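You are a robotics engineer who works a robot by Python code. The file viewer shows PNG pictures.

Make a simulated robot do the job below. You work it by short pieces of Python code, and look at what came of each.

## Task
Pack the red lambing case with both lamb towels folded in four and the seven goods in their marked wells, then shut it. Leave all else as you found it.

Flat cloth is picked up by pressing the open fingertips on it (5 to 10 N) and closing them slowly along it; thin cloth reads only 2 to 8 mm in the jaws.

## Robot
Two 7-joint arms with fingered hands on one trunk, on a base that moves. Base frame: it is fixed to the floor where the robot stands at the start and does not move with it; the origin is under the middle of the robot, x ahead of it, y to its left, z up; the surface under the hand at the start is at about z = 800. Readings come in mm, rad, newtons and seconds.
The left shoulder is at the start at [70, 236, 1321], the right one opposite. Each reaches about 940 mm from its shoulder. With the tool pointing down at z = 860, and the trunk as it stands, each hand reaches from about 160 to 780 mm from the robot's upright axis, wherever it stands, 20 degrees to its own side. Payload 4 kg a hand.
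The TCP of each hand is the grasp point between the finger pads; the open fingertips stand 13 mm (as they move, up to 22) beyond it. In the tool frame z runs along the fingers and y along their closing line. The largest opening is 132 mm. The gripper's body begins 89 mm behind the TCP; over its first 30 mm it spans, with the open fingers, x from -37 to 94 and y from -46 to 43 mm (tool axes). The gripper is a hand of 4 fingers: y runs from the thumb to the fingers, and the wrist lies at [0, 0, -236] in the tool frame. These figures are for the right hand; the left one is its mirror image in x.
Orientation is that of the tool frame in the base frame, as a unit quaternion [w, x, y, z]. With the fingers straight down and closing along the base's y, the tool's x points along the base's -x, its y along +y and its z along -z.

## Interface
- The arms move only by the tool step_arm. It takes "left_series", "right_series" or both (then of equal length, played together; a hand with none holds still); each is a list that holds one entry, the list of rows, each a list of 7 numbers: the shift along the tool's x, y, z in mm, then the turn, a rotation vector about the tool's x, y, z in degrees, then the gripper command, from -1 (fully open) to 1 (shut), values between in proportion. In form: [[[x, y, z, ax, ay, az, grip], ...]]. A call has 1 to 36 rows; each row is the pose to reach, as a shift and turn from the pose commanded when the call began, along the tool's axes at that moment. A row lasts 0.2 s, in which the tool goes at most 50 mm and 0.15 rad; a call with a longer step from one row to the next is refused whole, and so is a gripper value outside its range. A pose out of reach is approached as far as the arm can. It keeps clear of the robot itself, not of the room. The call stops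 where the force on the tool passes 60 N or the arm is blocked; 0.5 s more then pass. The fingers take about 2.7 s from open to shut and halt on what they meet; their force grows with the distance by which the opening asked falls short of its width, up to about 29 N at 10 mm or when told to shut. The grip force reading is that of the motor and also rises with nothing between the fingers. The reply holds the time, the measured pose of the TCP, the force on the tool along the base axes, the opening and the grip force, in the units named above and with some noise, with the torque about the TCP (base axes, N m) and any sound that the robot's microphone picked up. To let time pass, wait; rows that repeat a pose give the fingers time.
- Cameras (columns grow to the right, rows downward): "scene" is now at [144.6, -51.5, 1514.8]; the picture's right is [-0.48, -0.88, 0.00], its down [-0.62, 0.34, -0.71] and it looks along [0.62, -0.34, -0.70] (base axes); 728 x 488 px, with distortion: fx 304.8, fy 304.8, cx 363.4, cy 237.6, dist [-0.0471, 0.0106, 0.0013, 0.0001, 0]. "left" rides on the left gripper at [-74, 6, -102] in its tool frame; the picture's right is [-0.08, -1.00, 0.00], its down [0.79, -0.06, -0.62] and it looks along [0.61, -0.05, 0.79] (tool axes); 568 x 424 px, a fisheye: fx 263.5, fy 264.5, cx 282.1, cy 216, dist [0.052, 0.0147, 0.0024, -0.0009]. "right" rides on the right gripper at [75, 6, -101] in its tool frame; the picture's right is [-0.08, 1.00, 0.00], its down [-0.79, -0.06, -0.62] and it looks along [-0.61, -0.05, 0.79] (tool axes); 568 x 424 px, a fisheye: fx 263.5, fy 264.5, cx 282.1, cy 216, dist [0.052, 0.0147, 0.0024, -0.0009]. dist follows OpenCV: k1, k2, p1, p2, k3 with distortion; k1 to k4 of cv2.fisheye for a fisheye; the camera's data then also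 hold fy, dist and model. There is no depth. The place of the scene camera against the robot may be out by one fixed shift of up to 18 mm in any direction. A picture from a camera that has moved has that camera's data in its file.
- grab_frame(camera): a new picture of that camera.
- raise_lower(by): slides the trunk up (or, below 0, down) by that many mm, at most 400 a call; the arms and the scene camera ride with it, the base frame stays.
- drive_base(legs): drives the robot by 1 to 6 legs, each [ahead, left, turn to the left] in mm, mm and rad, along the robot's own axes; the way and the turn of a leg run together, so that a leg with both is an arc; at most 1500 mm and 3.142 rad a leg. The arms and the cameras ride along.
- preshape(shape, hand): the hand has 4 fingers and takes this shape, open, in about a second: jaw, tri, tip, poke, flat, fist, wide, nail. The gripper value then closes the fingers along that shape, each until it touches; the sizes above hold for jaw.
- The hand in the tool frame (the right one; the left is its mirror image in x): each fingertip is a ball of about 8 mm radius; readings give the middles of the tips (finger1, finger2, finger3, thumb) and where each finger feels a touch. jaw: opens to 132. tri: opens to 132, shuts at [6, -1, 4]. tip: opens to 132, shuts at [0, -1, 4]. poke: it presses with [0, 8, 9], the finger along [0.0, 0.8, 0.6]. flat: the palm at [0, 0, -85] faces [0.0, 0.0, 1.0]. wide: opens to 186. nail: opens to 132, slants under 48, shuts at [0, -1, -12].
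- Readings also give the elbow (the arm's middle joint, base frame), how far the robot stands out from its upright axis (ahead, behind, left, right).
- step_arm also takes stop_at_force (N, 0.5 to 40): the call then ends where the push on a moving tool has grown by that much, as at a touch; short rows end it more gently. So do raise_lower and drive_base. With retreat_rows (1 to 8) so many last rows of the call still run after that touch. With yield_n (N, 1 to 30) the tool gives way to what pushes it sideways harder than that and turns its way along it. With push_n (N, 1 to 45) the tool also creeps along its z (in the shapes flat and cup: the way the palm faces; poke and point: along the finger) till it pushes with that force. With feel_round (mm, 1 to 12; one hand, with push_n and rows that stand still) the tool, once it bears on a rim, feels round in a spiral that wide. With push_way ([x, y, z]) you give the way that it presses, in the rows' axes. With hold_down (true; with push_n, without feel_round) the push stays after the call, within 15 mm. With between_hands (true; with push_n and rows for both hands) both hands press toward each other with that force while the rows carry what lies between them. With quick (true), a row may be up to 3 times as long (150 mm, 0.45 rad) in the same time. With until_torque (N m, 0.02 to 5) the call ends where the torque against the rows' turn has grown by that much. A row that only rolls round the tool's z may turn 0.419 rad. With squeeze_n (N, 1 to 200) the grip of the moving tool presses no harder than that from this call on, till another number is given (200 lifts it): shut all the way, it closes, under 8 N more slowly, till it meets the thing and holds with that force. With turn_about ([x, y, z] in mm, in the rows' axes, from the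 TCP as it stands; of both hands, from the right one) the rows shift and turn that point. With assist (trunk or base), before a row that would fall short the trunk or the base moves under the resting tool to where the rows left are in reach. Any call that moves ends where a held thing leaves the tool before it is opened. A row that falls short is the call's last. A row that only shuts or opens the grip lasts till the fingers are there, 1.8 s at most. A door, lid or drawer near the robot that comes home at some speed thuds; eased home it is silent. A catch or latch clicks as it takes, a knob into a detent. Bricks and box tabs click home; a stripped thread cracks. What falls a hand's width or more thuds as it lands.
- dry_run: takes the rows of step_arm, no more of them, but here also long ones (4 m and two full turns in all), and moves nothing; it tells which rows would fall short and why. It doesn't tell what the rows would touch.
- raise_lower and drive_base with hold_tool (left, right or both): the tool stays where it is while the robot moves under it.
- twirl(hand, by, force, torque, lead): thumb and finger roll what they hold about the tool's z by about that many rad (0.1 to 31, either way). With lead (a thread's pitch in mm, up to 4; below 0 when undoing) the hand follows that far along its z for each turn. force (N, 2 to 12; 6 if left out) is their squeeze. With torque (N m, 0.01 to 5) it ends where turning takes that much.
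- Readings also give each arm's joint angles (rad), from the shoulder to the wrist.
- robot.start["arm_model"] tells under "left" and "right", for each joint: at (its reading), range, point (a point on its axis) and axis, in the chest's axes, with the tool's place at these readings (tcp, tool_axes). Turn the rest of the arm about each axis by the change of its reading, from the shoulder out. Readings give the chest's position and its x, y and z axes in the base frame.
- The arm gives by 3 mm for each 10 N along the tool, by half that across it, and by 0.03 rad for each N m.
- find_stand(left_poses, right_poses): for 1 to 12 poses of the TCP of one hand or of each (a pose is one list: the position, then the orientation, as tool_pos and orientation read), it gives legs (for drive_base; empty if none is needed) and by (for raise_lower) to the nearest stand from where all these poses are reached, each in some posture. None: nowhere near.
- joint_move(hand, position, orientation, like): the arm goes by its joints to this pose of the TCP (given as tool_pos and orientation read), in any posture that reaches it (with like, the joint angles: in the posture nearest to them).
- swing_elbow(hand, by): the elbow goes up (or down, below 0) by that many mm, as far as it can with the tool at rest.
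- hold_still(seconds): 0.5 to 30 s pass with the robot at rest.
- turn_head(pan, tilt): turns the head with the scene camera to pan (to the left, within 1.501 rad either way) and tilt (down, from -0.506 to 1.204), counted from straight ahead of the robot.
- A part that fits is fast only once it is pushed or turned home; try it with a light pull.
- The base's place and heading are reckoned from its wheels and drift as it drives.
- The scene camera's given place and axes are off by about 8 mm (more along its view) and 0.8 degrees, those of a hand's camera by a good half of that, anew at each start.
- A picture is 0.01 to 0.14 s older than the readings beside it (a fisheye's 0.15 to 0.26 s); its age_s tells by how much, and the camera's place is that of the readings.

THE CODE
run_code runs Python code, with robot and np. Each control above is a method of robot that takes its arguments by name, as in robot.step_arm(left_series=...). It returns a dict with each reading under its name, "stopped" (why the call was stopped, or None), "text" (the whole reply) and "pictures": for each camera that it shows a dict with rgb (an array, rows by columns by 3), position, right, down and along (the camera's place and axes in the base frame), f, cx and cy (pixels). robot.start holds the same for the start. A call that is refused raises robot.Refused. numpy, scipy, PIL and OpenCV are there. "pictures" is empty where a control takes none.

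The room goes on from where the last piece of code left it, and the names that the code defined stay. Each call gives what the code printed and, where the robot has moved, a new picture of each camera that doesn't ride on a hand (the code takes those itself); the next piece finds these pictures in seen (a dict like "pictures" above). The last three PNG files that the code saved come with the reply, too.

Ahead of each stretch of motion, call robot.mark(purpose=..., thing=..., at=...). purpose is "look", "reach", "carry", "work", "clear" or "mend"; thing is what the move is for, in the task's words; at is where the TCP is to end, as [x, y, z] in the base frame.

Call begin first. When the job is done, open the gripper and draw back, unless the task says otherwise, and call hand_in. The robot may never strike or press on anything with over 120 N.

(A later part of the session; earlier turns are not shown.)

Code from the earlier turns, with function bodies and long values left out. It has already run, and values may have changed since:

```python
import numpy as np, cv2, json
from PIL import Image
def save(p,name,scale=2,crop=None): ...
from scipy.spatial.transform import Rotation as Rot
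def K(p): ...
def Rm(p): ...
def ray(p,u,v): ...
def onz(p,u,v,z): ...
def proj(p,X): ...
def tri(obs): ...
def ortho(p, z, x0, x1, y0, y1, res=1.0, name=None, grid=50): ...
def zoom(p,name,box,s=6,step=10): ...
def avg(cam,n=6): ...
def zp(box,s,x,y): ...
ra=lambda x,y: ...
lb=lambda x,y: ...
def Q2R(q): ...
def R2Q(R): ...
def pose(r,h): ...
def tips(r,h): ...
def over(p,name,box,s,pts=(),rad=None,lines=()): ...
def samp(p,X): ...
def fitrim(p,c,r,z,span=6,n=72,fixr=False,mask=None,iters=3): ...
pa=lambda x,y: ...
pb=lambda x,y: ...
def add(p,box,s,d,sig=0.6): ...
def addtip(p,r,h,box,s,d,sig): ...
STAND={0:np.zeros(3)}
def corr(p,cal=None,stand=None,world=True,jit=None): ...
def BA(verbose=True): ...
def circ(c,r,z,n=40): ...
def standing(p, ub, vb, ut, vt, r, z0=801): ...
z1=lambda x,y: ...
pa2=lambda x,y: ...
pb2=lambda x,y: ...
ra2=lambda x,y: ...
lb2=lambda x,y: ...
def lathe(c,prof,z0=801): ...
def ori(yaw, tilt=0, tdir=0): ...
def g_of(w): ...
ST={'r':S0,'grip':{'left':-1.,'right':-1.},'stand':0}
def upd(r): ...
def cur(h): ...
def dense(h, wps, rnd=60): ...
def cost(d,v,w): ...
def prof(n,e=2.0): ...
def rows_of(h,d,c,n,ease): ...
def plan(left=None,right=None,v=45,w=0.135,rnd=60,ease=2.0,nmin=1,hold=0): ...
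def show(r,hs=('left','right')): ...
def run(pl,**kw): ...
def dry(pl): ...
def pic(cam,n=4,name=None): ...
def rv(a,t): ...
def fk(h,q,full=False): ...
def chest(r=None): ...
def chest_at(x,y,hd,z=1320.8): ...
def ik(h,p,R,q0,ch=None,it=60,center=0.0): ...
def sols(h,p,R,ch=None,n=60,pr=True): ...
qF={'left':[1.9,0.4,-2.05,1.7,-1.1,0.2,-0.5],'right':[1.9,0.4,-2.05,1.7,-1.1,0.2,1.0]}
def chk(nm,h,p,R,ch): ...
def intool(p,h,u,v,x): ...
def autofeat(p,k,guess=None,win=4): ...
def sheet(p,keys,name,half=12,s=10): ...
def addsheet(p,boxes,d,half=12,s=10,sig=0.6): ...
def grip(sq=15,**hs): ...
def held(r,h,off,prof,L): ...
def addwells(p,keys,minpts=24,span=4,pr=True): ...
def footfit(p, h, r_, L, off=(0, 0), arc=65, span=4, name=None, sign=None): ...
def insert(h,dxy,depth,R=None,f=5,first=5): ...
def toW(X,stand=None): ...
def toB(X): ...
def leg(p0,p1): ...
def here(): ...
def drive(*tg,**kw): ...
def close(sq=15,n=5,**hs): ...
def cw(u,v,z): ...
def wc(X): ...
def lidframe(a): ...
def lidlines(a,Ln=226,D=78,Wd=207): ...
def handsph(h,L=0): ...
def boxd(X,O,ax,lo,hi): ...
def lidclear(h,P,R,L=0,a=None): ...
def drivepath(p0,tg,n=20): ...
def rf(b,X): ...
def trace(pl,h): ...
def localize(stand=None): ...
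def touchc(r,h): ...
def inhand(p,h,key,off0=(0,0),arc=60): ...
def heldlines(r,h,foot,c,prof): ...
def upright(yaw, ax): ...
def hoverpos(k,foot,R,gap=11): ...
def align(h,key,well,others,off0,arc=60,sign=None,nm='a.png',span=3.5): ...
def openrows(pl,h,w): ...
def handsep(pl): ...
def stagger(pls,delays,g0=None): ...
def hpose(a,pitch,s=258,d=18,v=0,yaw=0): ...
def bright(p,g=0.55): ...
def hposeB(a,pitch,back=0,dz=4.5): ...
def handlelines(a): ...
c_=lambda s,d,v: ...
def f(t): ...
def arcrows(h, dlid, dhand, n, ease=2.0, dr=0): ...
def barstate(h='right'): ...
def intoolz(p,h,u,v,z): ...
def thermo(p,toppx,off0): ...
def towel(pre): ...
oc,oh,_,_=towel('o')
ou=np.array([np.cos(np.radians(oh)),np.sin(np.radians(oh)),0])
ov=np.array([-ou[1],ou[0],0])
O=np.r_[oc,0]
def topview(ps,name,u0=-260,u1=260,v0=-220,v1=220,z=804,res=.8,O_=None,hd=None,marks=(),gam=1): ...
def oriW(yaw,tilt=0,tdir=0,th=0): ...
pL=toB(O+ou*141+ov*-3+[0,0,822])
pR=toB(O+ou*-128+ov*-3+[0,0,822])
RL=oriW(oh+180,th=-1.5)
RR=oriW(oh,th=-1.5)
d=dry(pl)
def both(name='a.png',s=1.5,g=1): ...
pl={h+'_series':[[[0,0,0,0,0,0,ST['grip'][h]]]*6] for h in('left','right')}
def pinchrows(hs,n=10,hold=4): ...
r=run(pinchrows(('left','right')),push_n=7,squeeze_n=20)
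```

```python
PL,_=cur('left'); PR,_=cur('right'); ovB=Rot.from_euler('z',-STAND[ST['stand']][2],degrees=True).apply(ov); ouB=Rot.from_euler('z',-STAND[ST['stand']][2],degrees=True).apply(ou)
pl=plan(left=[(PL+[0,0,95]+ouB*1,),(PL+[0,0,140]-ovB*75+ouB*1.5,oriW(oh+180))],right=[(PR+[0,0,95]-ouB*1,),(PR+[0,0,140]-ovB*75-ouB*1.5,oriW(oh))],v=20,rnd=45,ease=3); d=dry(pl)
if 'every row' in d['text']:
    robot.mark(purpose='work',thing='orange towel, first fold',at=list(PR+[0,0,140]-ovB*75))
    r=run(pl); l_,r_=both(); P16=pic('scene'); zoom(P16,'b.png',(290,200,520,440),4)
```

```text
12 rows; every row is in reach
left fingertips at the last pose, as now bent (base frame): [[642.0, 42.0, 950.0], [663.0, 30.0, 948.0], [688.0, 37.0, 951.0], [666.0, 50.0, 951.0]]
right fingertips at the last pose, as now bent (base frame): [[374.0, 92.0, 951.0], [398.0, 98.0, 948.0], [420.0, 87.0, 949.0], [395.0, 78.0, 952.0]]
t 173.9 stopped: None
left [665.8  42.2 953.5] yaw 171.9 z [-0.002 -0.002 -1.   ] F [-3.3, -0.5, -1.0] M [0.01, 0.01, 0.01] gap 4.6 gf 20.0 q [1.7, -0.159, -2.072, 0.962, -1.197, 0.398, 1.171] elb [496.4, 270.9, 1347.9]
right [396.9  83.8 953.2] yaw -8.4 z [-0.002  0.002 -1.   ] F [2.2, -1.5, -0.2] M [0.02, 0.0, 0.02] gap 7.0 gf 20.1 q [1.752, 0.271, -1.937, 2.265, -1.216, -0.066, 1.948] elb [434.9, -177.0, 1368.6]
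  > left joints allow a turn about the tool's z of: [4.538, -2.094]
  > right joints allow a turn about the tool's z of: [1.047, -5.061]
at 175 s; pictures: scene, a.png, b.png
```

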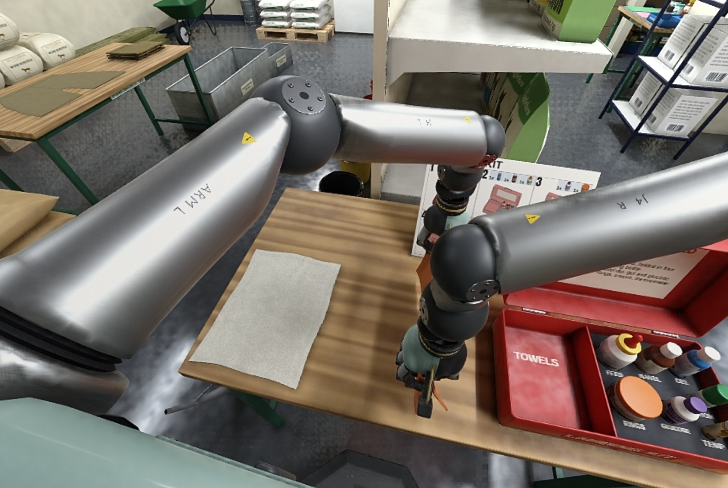

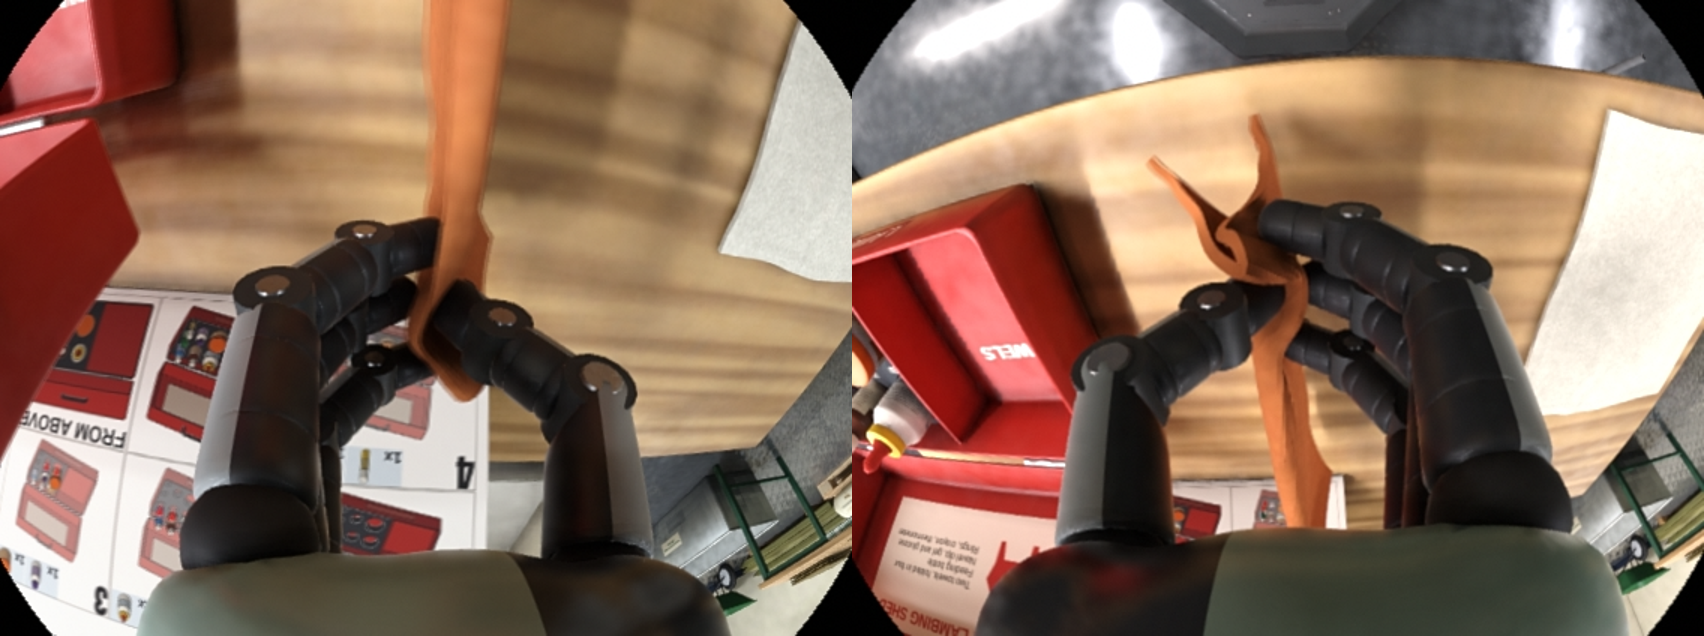

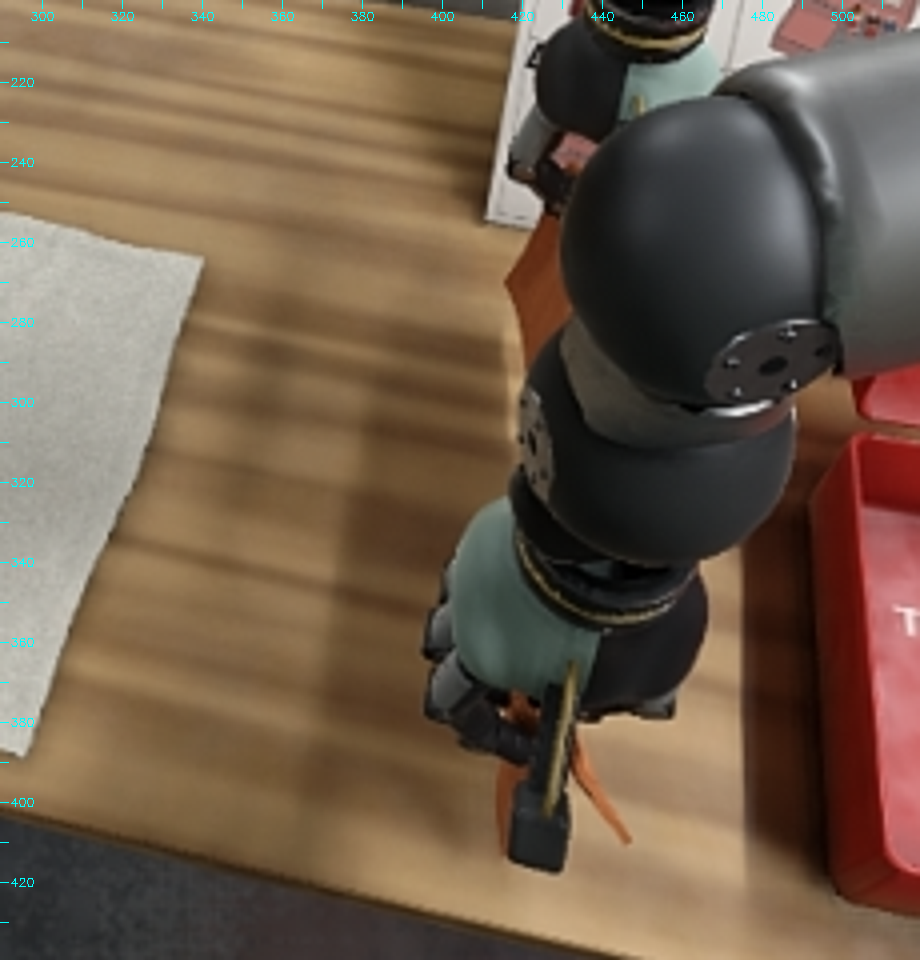

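```python
import inspect
print(ST)
print(here(), cur('left'), cur('right'))
print(ovB,ouB)
```

```text
{'r': {'stopped': None, 'text': "time_s: 173.9\nleft_tool_pos: [665.8, 42.2, 953.5]\nleft_orientation: [0.001, 0.997, -0.071, -0.001]\nleft_wrist_force: [-3.3, -0.5, -1.0]\nleft_moment: [0.01, 0.01, 0.01]\nleft_finger_gap: 4.6\nleft_gripper_force: 20.0\nleft_shape: jaw\nleft_fingertips: [[-23.4, 4.9, 2.9], [-0.5, 12.6, 4.6], [23.3, 0.5, 2.4], [-0.3, -7.4, 2.0]]\nleft_joint angles: [1.7, -0.159, -2.072, 0.962, -1.197, 0.398, 1.171]\nleft_elbow: [496.4, 270.9, 1347.9]\nright_tool_pos: [396.9, 83.8, 953.2]\nright_orientation: [-0.001, 0.073, 0.997, 0.001]\nright_wrist_force: [2.2, -1.5, -0.2]\nright_moment: [0.02, 0.0, 0.02]\nright_finger_gap: 7.0\nright_gripper_force: 20.1\nright_shape: jaw\nright_fingertips: [[22.4, 4.0, 2.0], [-0.2, 14.2, 4.4], [-23.5, 6.3, 2.6], [-0.4, -6.3, 1.2]]\nright_joint angles: [1.752, 0.271, -1.937, 2.265, -1.216, -0.066, 1.948]\nright_elbow: [434.9, -177.0, 1368.6]\nleft joints allow a turn about the tool's z of: [4.538, -2.094]\nright joints allow a turn about the tool's z of: [1.047, -5.061]\ntrunk travel left (down, up): [-797.0, 143.0]\nrobot x, y, heading: [69.0, 183.0, -0.151]\nstands out: [658.0, 288.0, 301.0, 379.0]\nchest position: [78.1, 180.6, 1316.8]\nchest axes: [[0.9888, -0.149, -0.0039], [0.149, 0.9888, 0.0006], [0.0038, -0.0012, 1.0]]\nhead pan, tilt: [0.25, 0.85]", 'time_s': 173.9, 'left_tool_pos': [665.8, 42.2, 953.5], 'left_orientation': [0.001, 0.997, -0.071, -0.001], 'left_wrist_force': [-3.3, -0.5, -1.0], 'left_moment': [0.01, 0.01, 0.01], 'left_finger_gap': 4.6, 'left_gripper_force': 20.0, 'left_shape': 'jaw', 'left_fingertips': [[-23.4, 4.9, 2.9], [-0.5, 12.6, 4.6], [23.3, 0.5, 2.4], [-0.3, -7.4, 2.0]], 'left_joint angles':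 [1.7, -0.159, -2.072, 0.962, -1.197, 0.398, 1.171], 'left_elbow': [496.4, 270.9, 1347.9], 'right_tool_pos': [396.9, 83.8, 953.2], 'right_orientation': [-0.001, 0.073, 0.997, 0.001], 'right_wrist_force': [2.2, -1.5, -0.2], 'right_moment': [0.02, 0.0, 0.02], 'right_finger_gap': 7.0, 'right_gripper_force': 20.1, 'right_shape': 'jaw', 'right_fingertips': [[22.4, 4.0, 2.0], [-0.2, 14.2, 4.4], [-23.5, 6.3, 2.6], [-0.4, -6.3, 1.2]], 'right_joint angles': [1.752, 0.271, -1.937, 2.265, -1.216, -0.066, 1.948], 'right_elbow': [434.9, -177.0, 1368.6], "left joints allow a turn about the tool's z of": [4.538, -2.094], "right joints allow a turn about the tool's z of": [1.047, -5.061], 'trunk travel left (down, up)': [-797.0, 143.0], 'robot x, y, heading': [69.0, 183.0, -0.151], 'stands out': [658.0, 288.0, 301.0, 379.0], 'chest position': [78.1, 180.6, 1316.8], 'chest axes': [[0.9888, -0.149, -0.0039], [0.149, 0.9888, 0.0006], [0.0038, -0.0012, 1.0]], 'head pan, tilt': [0.25, 0.85], 'pictures': {}}, 'grip': {'left': 1.0, 'right': 1.0}, 'stand': 5}
[ 72.56279469 185.2185747   -7.99649613] (array([665.8,  42.2, 953.5]), array([[ 0.98990643, -0.14170634, -0.00213803],
       [-0.14171034, -0.98990643, -0.00185376],
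       [-0.00185376,  0.00213803, -0.999996  ]])) (array([396.9,  83.8, 953.2]), array([[-0.98933296,  0.14566014, -0.00184922],
       [ 0.14565613,  0.98933296,  0.00214141],
       [ 0.00214141,  0.00184922, -0.999996  ]]))
[0.14263222 0.98977576 0.        ] [ 0.98977576 -0.14263222  0.        ]
at 175 s; pictures: none, as the robot has not moved
```

```python
s=pic('scene',4); Image.fromarray(s['rgb']).resize((1456,976),Image.BICUBIC).save('s.png'); l,r_=both('a.png')
```

```text
at 175 s; pictures: s.png, a.png
```

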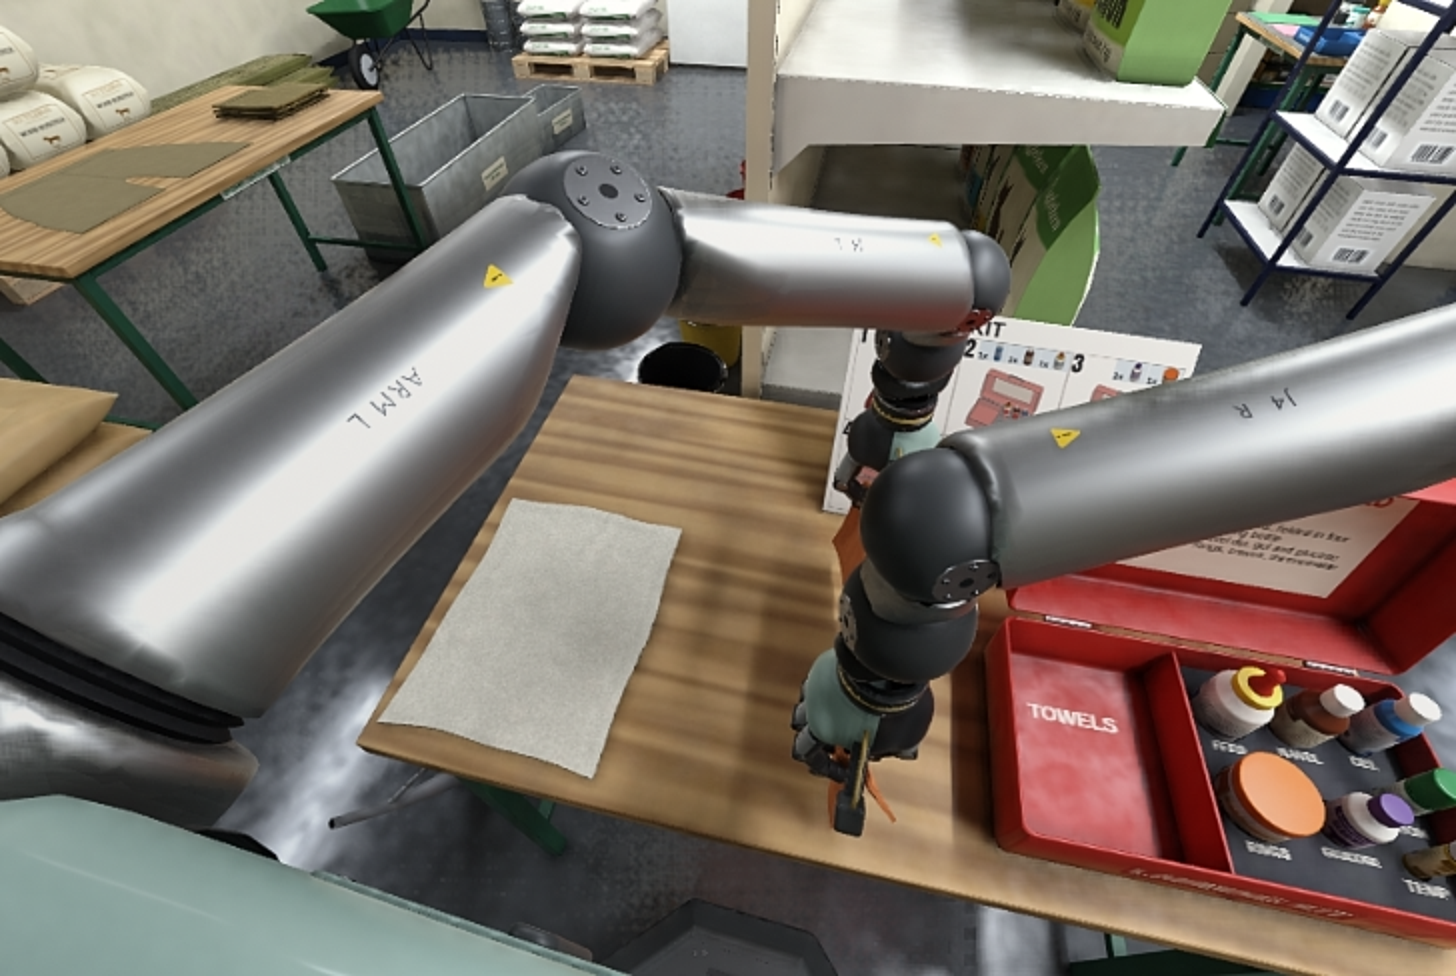

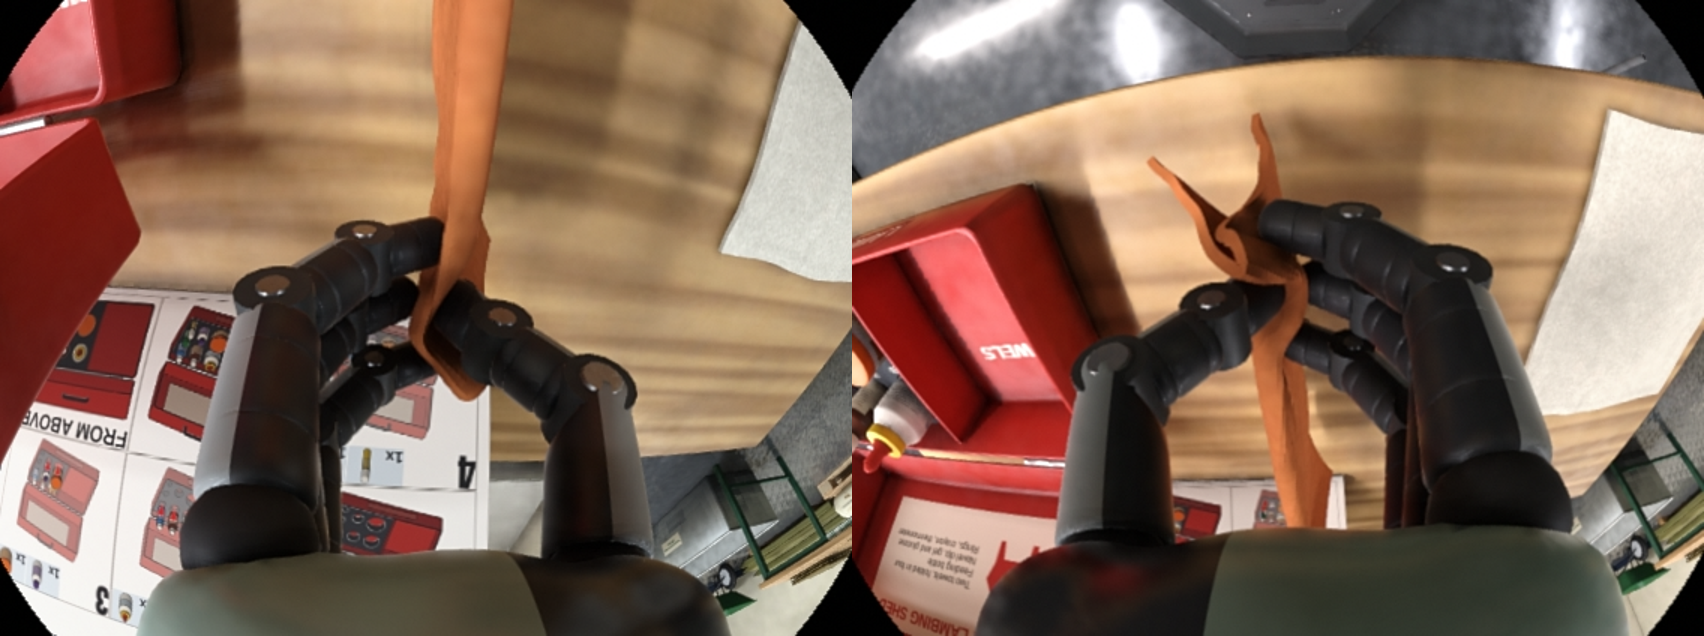

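```python
PL0,RL0=cur('left'); PR0,RR0=cur('right')
def lay(P,R,dv,z,t):
    return (np.r_[(P+ovB*dv)[:2],z],Rot.from_rotvec(ouB*np.radians(-t)).as_matrix()@R,None)
path=[(14,920,2),(48,897,4),(84,862,6)]
pl=plan(left=[lay(PL0,RL0,*w) for w in path],right=[lay(PR0,RR0,*w) for w in path],v=16,rnd=15)
dry(pl)
robot.mark(purpose='work',thing='orange lamb towel',at=[float(x) for x in lay(PR0,RR0,*path[-1])[0]])
r=run(pl)
l,r_=both('a.png')
```

```text
10 rows; every row is in reach
left fingertips at the last pose, as now bent (base frame): [[654.0, 125.0, 858.0], [675.0, 113.0, 857.0], [700.0, 122.0, 859.0], [678.0, 133.0, 858.0]]
right fingertips at the last pose, as now bent (base frame): [[385.0, 174.0, 858.0], [410.0, 180.0, 854.0], [431.0, 169.0, 857.0], [407.0, 161.0, 860.0]]
t 177.7 stopped: None
left [678.5 127.6 860.7] yaw 172.0 z [-0.019 -0.103 -0.995] F [-3.5, -0.2, -1.3] M [0.03, 0.0, 0.05] gap 4.5 gf 20.0 q [1.55, 0.127, -2.073, 1.141, -1.002, 0.232, 1.093] elb [523.0, 370.5, 1294.2]
right [408.3 165.7 862.4] yaw -8.3 z [-0.017 -0.101 -0.995] F [2.5, -0.5, -0.2] M [0.01, -0.01, 0.04] gap 7.0 gf 20.5 q [1.56, -0.098, -2.035, 1.861, -1.225, -0.101, 1.936] elb [455.7, -49.2, 1299.2]
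  > left joints allow a turn about the tool's z of: [4.363, -2.269]
  > right joints allow a turn about the tool's z of: [1.047, -3.316]
at 178 s; pictures: scene, a.png
```

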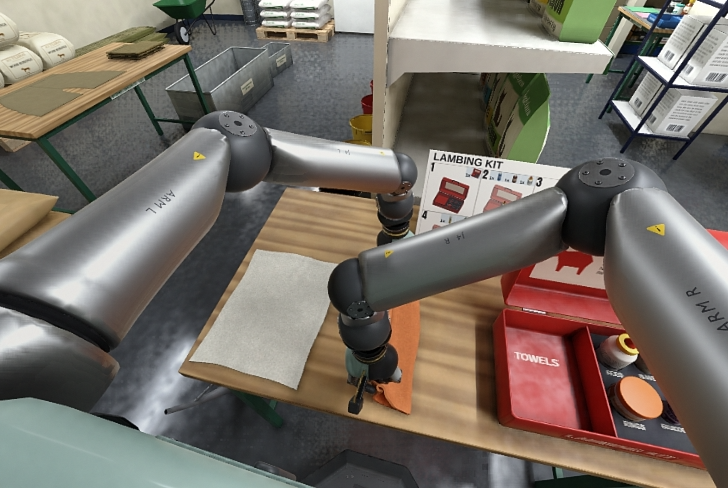

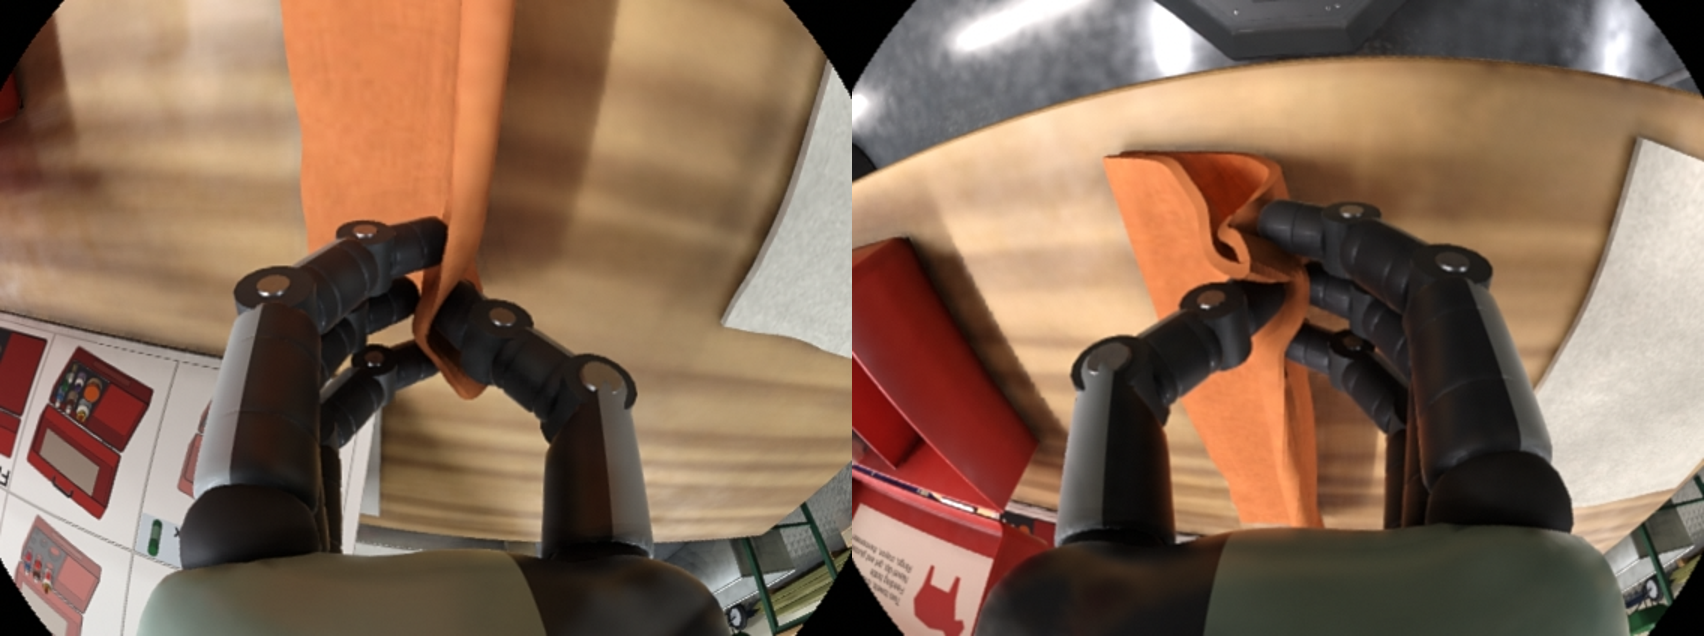

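```python
path=[(104,840,7),(116,828,8)]
pl=plan(left=[lay(PL0,RL0,*w) for w in path],right=[lay(PR0,RR0,*w) for w in path],v=14,rnd=10)
robot.mark(purpose='work',thing='orange lamb towel',at=[float(x) for x in lay(PR0,RR0,*path[-1])[0]])
r=run(pl)
def layo(P,R,dv,z,t,w): a=lay(P,R,dv,z,t); return (a[0],a[1],w)
path=[(118,829,8,24),(128,833,8,46),(134,850,7,54),(130,905,4,54)]
pl=plan(left=[layo(PL0,RL0,*w) for w in path],right=[layo(PR0,RR0,*w) for w in path],v=20,rnd=8)
print(np.round(pl['right_series'][0],2)); dry(pl)
l,r_=both('a.png')
```

```text
t 179.3 stopped: None
left [681.  156.8 827.1] yaw 172.1 z [-0.018 -0.143 -0.99 ] F [-1.2, 0.6, 0.2] M [0.01, -0.01, 0.0] gap 4.4 gf 19.8 q [1.503, 0.208, -2.107, 1.166, -0.906, 0.215, 1.051] elb [525.5, 397.9, 1276.3]
right [413.3 199.3 825.9] yaw -8.2 z [-0.02  -0.141 -0.99 ] F [2.4, -0.2, -0.4] M [0.0, -0.01, 0.05] gap 6.5 gf 20.0 q [1.492, -0.244, -2.093, 1.658, -1.21, -0.075, 1.897] elb [448.0, -2.5, 1275.5]
  > left joints allow a turn about the tool's z of: [4.363, -2.269]
  > right joints allow a turn about the tool's z of: [1.222, -5.061]
[[ -0.02   0.08  -0.31  -0.03   0.01   0.02   0.97]
 [ -0.09   0.34  -1.23  -0.1    0.05   0.08   0.86]
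 [ -0.18   0.95  -2.54  -0.2    0.1    0.16   0.72]
 [ -0.23   2.79  -4.19  -0.27   0.14   0.21   0.59]
 [ -0.25   6.11  -6.3   -0.27   0.14   0.21   0.45]
 [ -0.25   9.28  -9.66  -0.27   0.14   0.21   0.31]
 [ -0.26  12.93 -26.27  -1.27   0.14   0.21   0.18]
 [ -0.26   9.81 -44.33  -2.27   0.14   0.21   0.18]
 [ -0.26   5.89 -62.26  -3.27   0.14   0.21   0.18]
 [ -0.26   2.96 -75.71  -4.02   0.14   0.21   0.18]
 [ -0.26   1.98 -80.19  -4.27   0.14   0.21   0.18]]
11 rows; every row is in reach
left fingertips at the last pose, as now bent (base frame): [[661.0, 168.0, 903.0], [683.0, 157.0, 902.0], [707.0, 165.0, 904.0], [686.0, 177.0, 905.0]]
right fingertips at the last pose, as now bent (base frame): [[393.0, 220.0, 903.0], [417.0, 226.0, 899.0], [439.0, 215.0, 903.0], [414.0, 207.0, 905.0]]
at 179 s; pictures: scene, a.png
```

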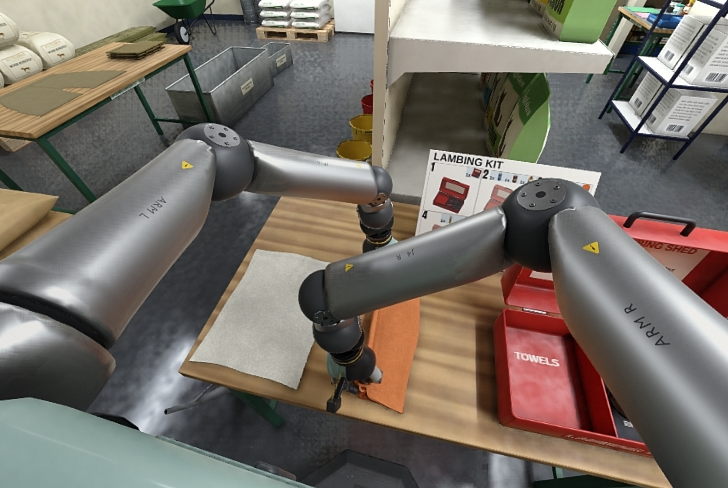

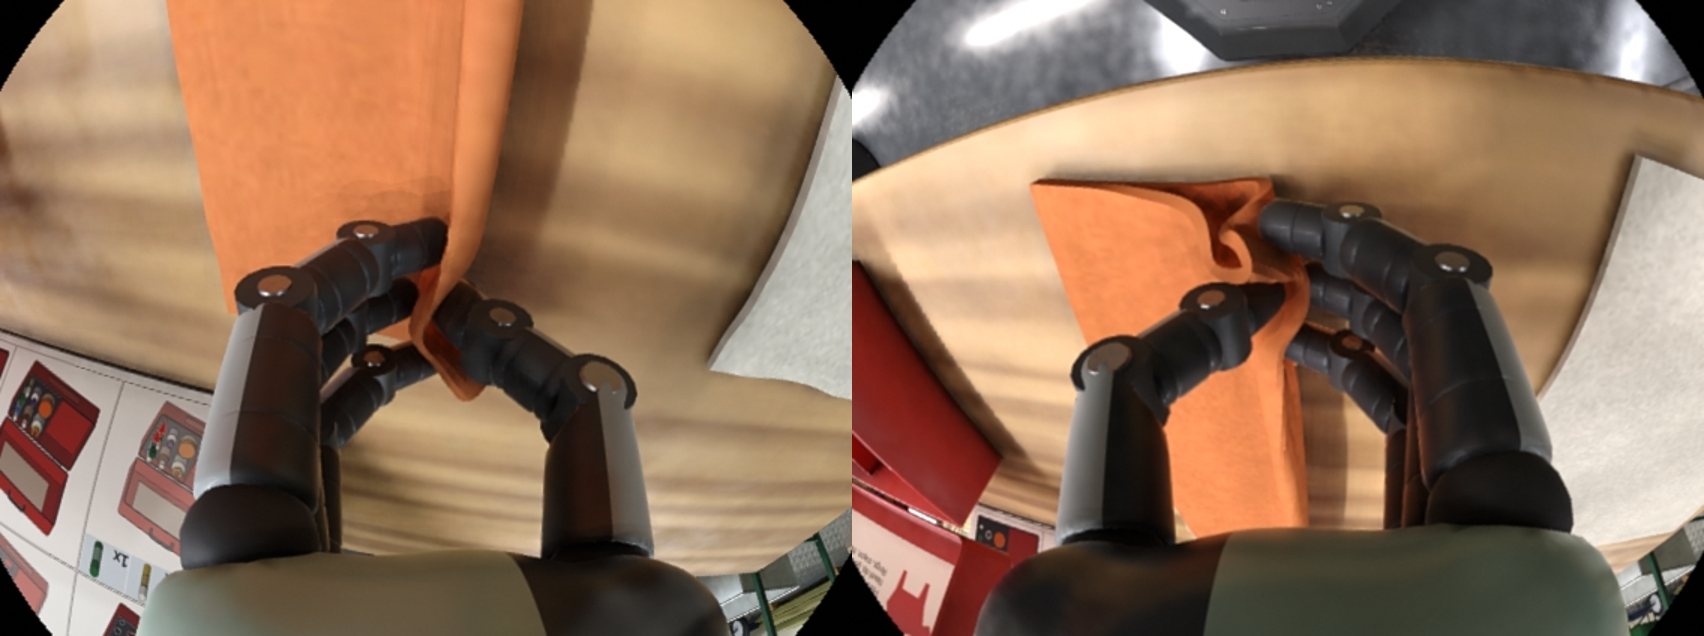

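```python
path=[(119,828,8,20),(132,829,8,40),(144,838,6,50),(136,900,2,54)]
pl=plan(left=[layo(PL0,RL0,*w) for w in path],right=[layo(PR0,RR0,*w) for w in path],v=20,rnd=8)
d=dry(pl)
if 'every row is in reach' in d['text']:
    robot.mark(purpose='clear',thing='orange lamb towel',at=[float(x) for x in lay(PR0,RR0,*path[-1][:3])[0]])
    r=run(pl)
    l,r_=both('a.png')
```

```text
11 rows; every row is in reach
left fingertips at the last pose, as now bent (base frame): [[662.0, 174.0, 898.0], [683.0, 163.0, 896.0], [708.0, 171.0, 899.0], [686.0, 183.0, 900.0]]
right fingertips at the last pose, as now bent (base frame): [[394.0, 226.0, 898.0], [418.0, 232.0, 895.0], [439.0, 221.0, 898.0], [415.0, 213.0, 900.0]]
t 182.6 stopped: None
left [684.8 176.4 900.5] yaw 171.7 z [-0.007 -0.038 -0.999] F [0.6, -0.6, 0.9] M [-0.02, 0.01, 0.01] gap 53.2 gf 0.1 q [1.663, 0.209, -2.108, 1.267, -1.061, 0.25, 1.103] elb [526.4, 397.7, 1335.0]
right [417.5 220.6 899.1] yaw -8.6 z [-0.013 -0.035 -0.999] F [0.0, -1.0, -1.6] M [-0.01, 0.02, 0.02] gap 52.7 gf 0.1 q [1.604, -0.162, -1.932, 1.812, -1.241, -0.037, 1.96] elb [455.7, -26.6, 1316.4]
  > left joints allow a turn about the tool's z of: [4.363, -2.094]
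  > right joints allow a turn about the tool's z of: [1.047, -3.142]
at 183 s; pictures: scene, a.png
```

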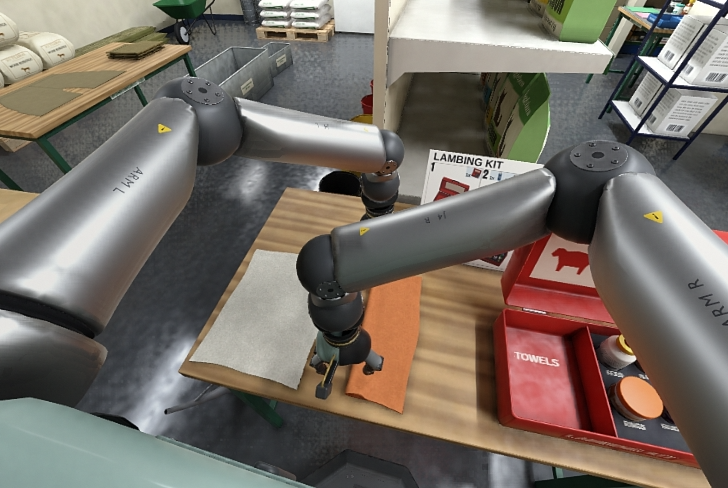

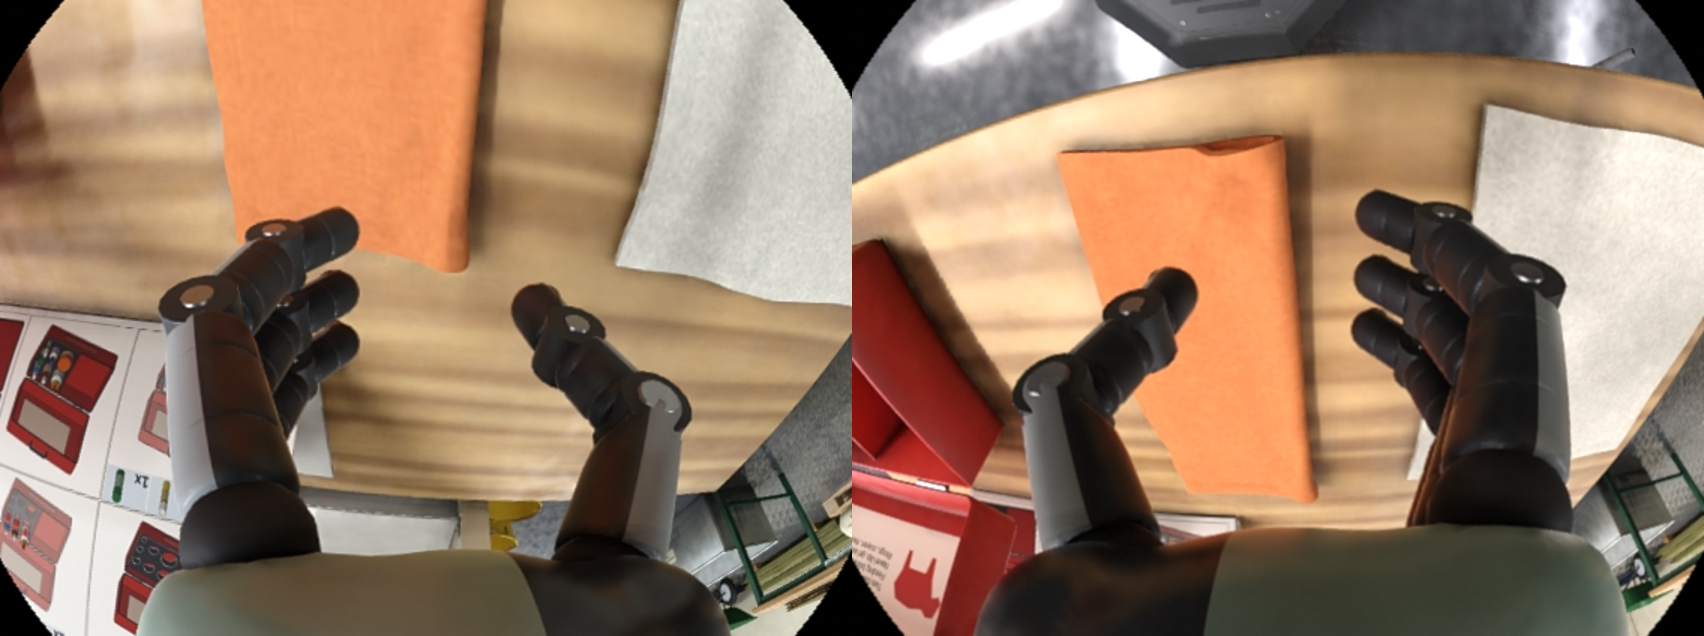

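```python
s=pic('scene',4); l=pic('left',4); r_=pic('right',4)
topview([s,l,r_],'t.png',-230,230,-150,150,z=807,res=.6)
zoom(r_,'z.png',(120,60,320,140),7)
```

```text
at 183 s; pictures: t.png, z.png
```

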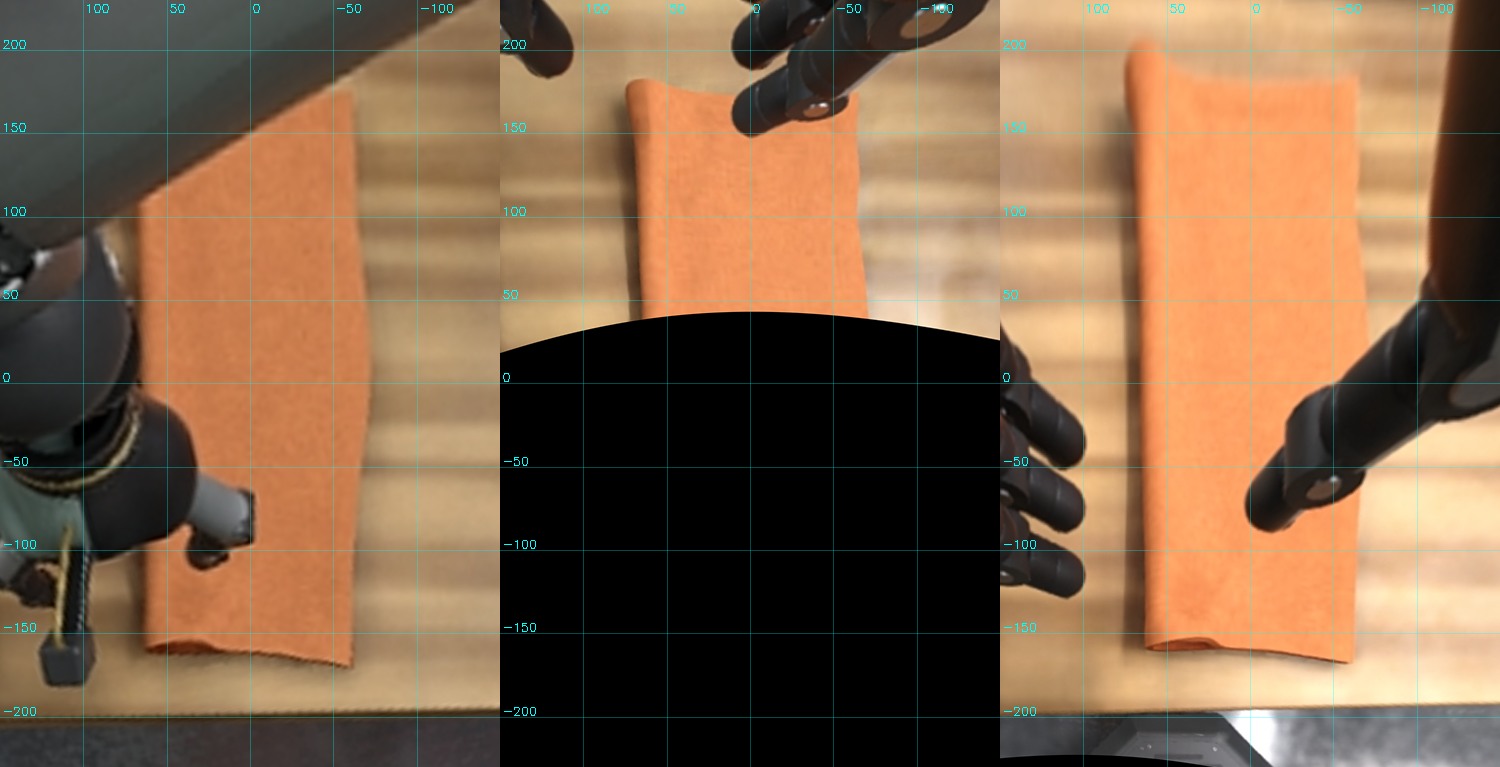

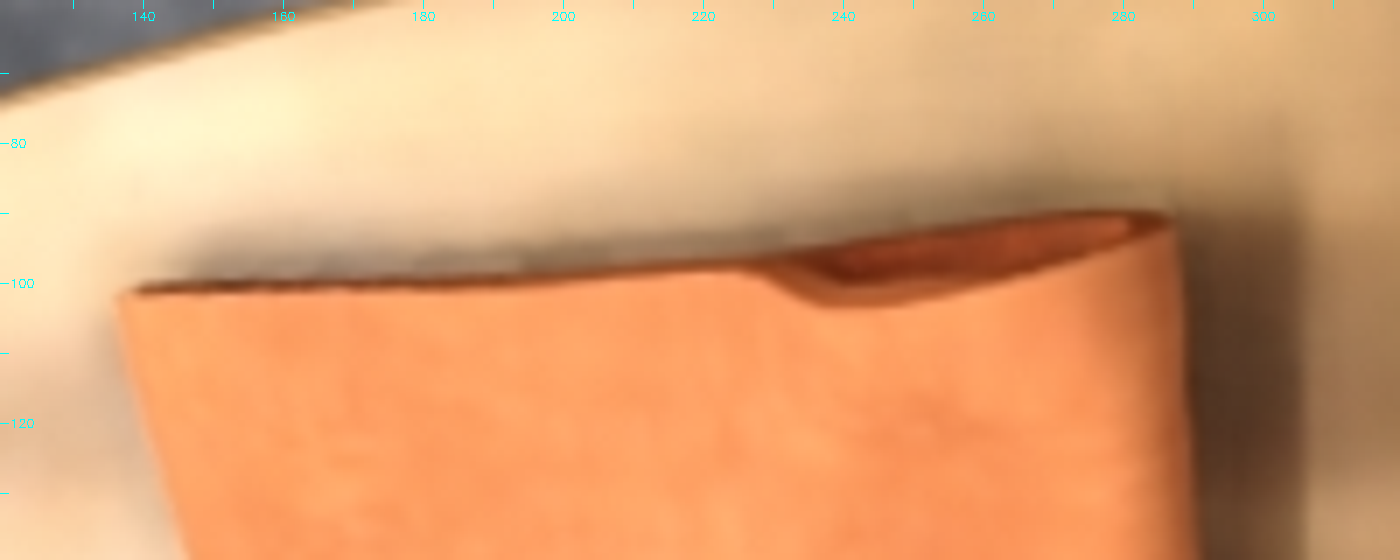

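```python
Wc,wh,_,_=towel('w'); wu=np.array([np.cos(np.radians(wh)),np.sin(np.radians(wh)),0]); wv=np.array([-wu[1],wu[0],0]); Wc=np.r_[Wc,0]
print(Wc,wh,qF)
for hd in (15,22,30):
    ch=chest_at(72,185,hd); print('--',hd)
    for dv,z,t in((0,816,0),(40,955,0),(-100,828,8)):
        chk('far %d'%dv,'right',Wc+135*wu+dv*wv+[0,0,z],ori(wh,t,wh+90),ch)
        chk('near %d'%dv,'left',Wc-135*wu+dv*wv+[0,0,z],ori(wh+180,t,wh+90),ch)
    for y in(90,-90): chk('2nd %d'%y,'left',Wc-30*wv+[0,0,816],ori(wh+y),ch)
chk('park','left',Wc-135*wu+[0,0,900],ori(wh+180),chest_at(72,185,-8))
```

```text
[571.61349245 448.90905008   0.        ] -7.587900905022765 {'left': [1.9, 0.4, -2.05, 1.7, -1.1, 0.2, 1.0], 'right': [1.9, 0.4, -2.05, 1.7, -1.1, 0.2, 1.0]}
-- 15
far 0 right err 122.1 margin 0.00 [ 1.24 -0.4  -2.57  0.1  -0.96  0.86  1.48] [ 436.  197. 1197.]
near 0 left err 0.0 margin 0.31 [ 1.34  0.65 -1.91  1.85 -1.16 -0.3   0.78] [ 301.  686. 1244.]
far 40 right err 59.7 margin 0.00 [ 1.68 -0.4  -2.57  0.59 -0.77  0.84  1.76] [ 461.  204. 1330.]
near 40 left err 0.0 margin 0.23 [ 1.77  0.77 -2.01  2.06 -1.24 -0.01  0.87] [ 276.  714. 1361.]
far -100 right err 0.0 margin 0.36 [ 1.33  0.03 -1.81  0.76 -1.1   0.06  1.16] [ 517.   82. 1233.]
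near -100 left err 0.0 margin 0.24 [ 1.47  0.23 -2.08  1.89 -1.22 -0.3   1.26] [ 391.  571. 1272.]
2nd 90 left err 0.1 margin 0.35 [ 1.41  0.29 -1.96  1.35 -1.12 -0.05 -0.89] [ 380.  588. 1256.]
2nd -90 left err 0.0 margin 0.25 [ 1.32  0.32 -1.8   1.32 -1.21 -0.15  2.18] [ 371.  593. 1231.]
-- 22
far 0 right err 57.0 margin 0.00 [ 1.25 -0.38 -2.57  0.1  -0.98  0.84  1.45] [ 438.  236. 1197.]
near 0 left err 0.0 margin 0.31 [ 1.37  0.48 -1.93  1.75 -1.15 -0.25  0.73] [ 284.  672. 1246.]
far 40 right err 59.0 margin 0.00 [ 1.53 -0.4  -2.57  0.26 -1.1   1.    1.49] [ 454.  250. 1284.]
near 40 left err 0.0 margin 0.26 [ 1.77  0.58 -2.01  1.96 -1.21  0.03  0.83] [ 262.  699. 1369.]
far -100 right err 0.0 margin 0.38 [ 1.34  0.27 -1.78  1.01 -1.09 -0.    1.27] [ 553.   60. 1237.]
near -100 left err 0.0 margin 0.24 [ 1.47  0.1  -2.07  1.79 -1.22 -0.26  1.18] [ 362.  566. 1271.]
2nd 90 left err 0.1 margin 0.34 [ 1.4   0.11 -1.97  1.19 -1.13 -0.   -0.97] [ 359.  565. 1252.]
2nd -90 left err 0.0 margin 0.24 [ 1.32  0.13 -1.81  1.15 -1.23 -0.12  2.09] [ 351.  569. 1228.]
-- 30
far 0 right err 0.0 margin 0.13 [ 1.36 -0.14 -2.43  0.41 -0.95  0.63  1.51] [ 497.  240. 1229.]
near 0 left err 0.0 margin 0.31 [ 1.38  0.3  -1.94  1.62 -1.15 -0.2   0.66] [ 263.  654. 1247.]
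far 40 right err 0.1 margin 0.10 [ 1.63 -0.18 -2.47  0.52 -1.07  0.8   1.54] [ 499.  256. 1318.]
near 40 left err 0.0 margin 0.29 [ 1.77  0.38 -2.01  1.83 -1.18  0.09  0.76] [ 244.  678. 1374.]
far -100 right err 0.0 margin 0.39 [ 1.33  0.51 -1.76  1.22 -1.07 -0.06  1.36] [ 584.   46. 1241.]
near -100 left err 0.0 margin 0.23 [ 1.45 -0.04 -2.05  1.67 -1.23 -0.23  1.07] [ 328.  558. 1267.]
2nd 90 left err 0.1 margin 0.29 [ 1.37 -0.11 -1.96  0.96 -1.16  0.04 -1.11] [ 333.  531. 1242.]
2nd -90 left err 0.0 margin 0.22 [ 1.3  -0.1  -1.81  0.92 -1.24 -0.09  1.94] [ 327.  533. 1223.]
park left err 0.0 margin 0.18 [ 1.44  1.29 -1.86  2.32 -1.29 -0.3   0.99] [ 337.  717. 1296.]
at 183 s; pictures: none, as the robot has not moved
```

```python
O3=np.r_[O[:2],0]; ou3=np.r_[ou[:2],0]; ov3=np.r_[ov[:2],0]
C2=O3+5*ou3+2*ov3
R2=oriW(oh+90,0,0,-1.5)
pL=toB(Wc+135*wu+[0,0,915]); RLw=oriW(wh+180,0,0,-1.5)
pl_l=plan(left=[(pL,RLw,54)],v=40)
pl_r=plan(right=[(toB(C2-25*ou3+10*ov3+[0,0,880]),oriW(oh+75),60),(toB(C2+[0,0,850]),R2,60),(toB(C2+[0,0,826]),R2,60)],v=30,rnd=25)
pl=stagger([pl_l,pl_r],[0,1]); print(handsep(pl)); d=dry(pl)
if 'every row is in reach' in d['text']:
    robot.mark(purpose='reach',thing='orange lamb towel',at=[float(x) for x in toB(C2+[0,0,816])])
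    r=run(pl); l,r_=both('a.png'); print(toB(C2))
```

```text
[104, 101, 101, 108, 124, 145, 172, 190, 193, 191, 190, 189, 186, 185, 184, 184]
16 rows; every row is in reach
left fingertips at the last pose, as now bent (base frame): [[678.0, 391.0, 912.0], [701.0, 387.0, 912.0], [724.0, 384.0, 912.0], [711.0, 456.0, 912.0]]
right fingertips at the last pose, as now bent (base frame): [[502.0, 125.0, 822.0], [505.0, 148.0, 823.0], [509.0, 171.0, 823.0], [575.0, 138.0, 823.0]]
t 186.3 stopped: None
left [704.3 420.5 915.4] yaw 171.6 z [-0.008 -0.025 -1.   ] F [0.2, -0.2, 0.8] M [0.02, 0.0, -0.01] gap 53.2 gf 0.0 q [1.759, 0.723, -2.175, 1.428, -1.098, 0.225, 0.716] elb [482.3, 570.5, 1345.6]
right [537.9 144.1 828.3] yaw 82.0 z [-0.02   0.001 -1.   ] F [-0.2, 0.2, 0.2] M [0.0, 0.01, 0.0] gap 59.1 gf 0.0 q [1.66, -0.084, -2.281, 1.527, -0.855, 0.133, 0.04] elb [455.1, -63.0, 1321.7]
  > left joints allow a turn about the tool's z of: [3.84, -2.443]
  > right joints allow a turn about the tool's z of: [3.316, -3.142]
[540.3438504  144.72816269   0.        ]
at 186 s; pictures: scene, a.png
```

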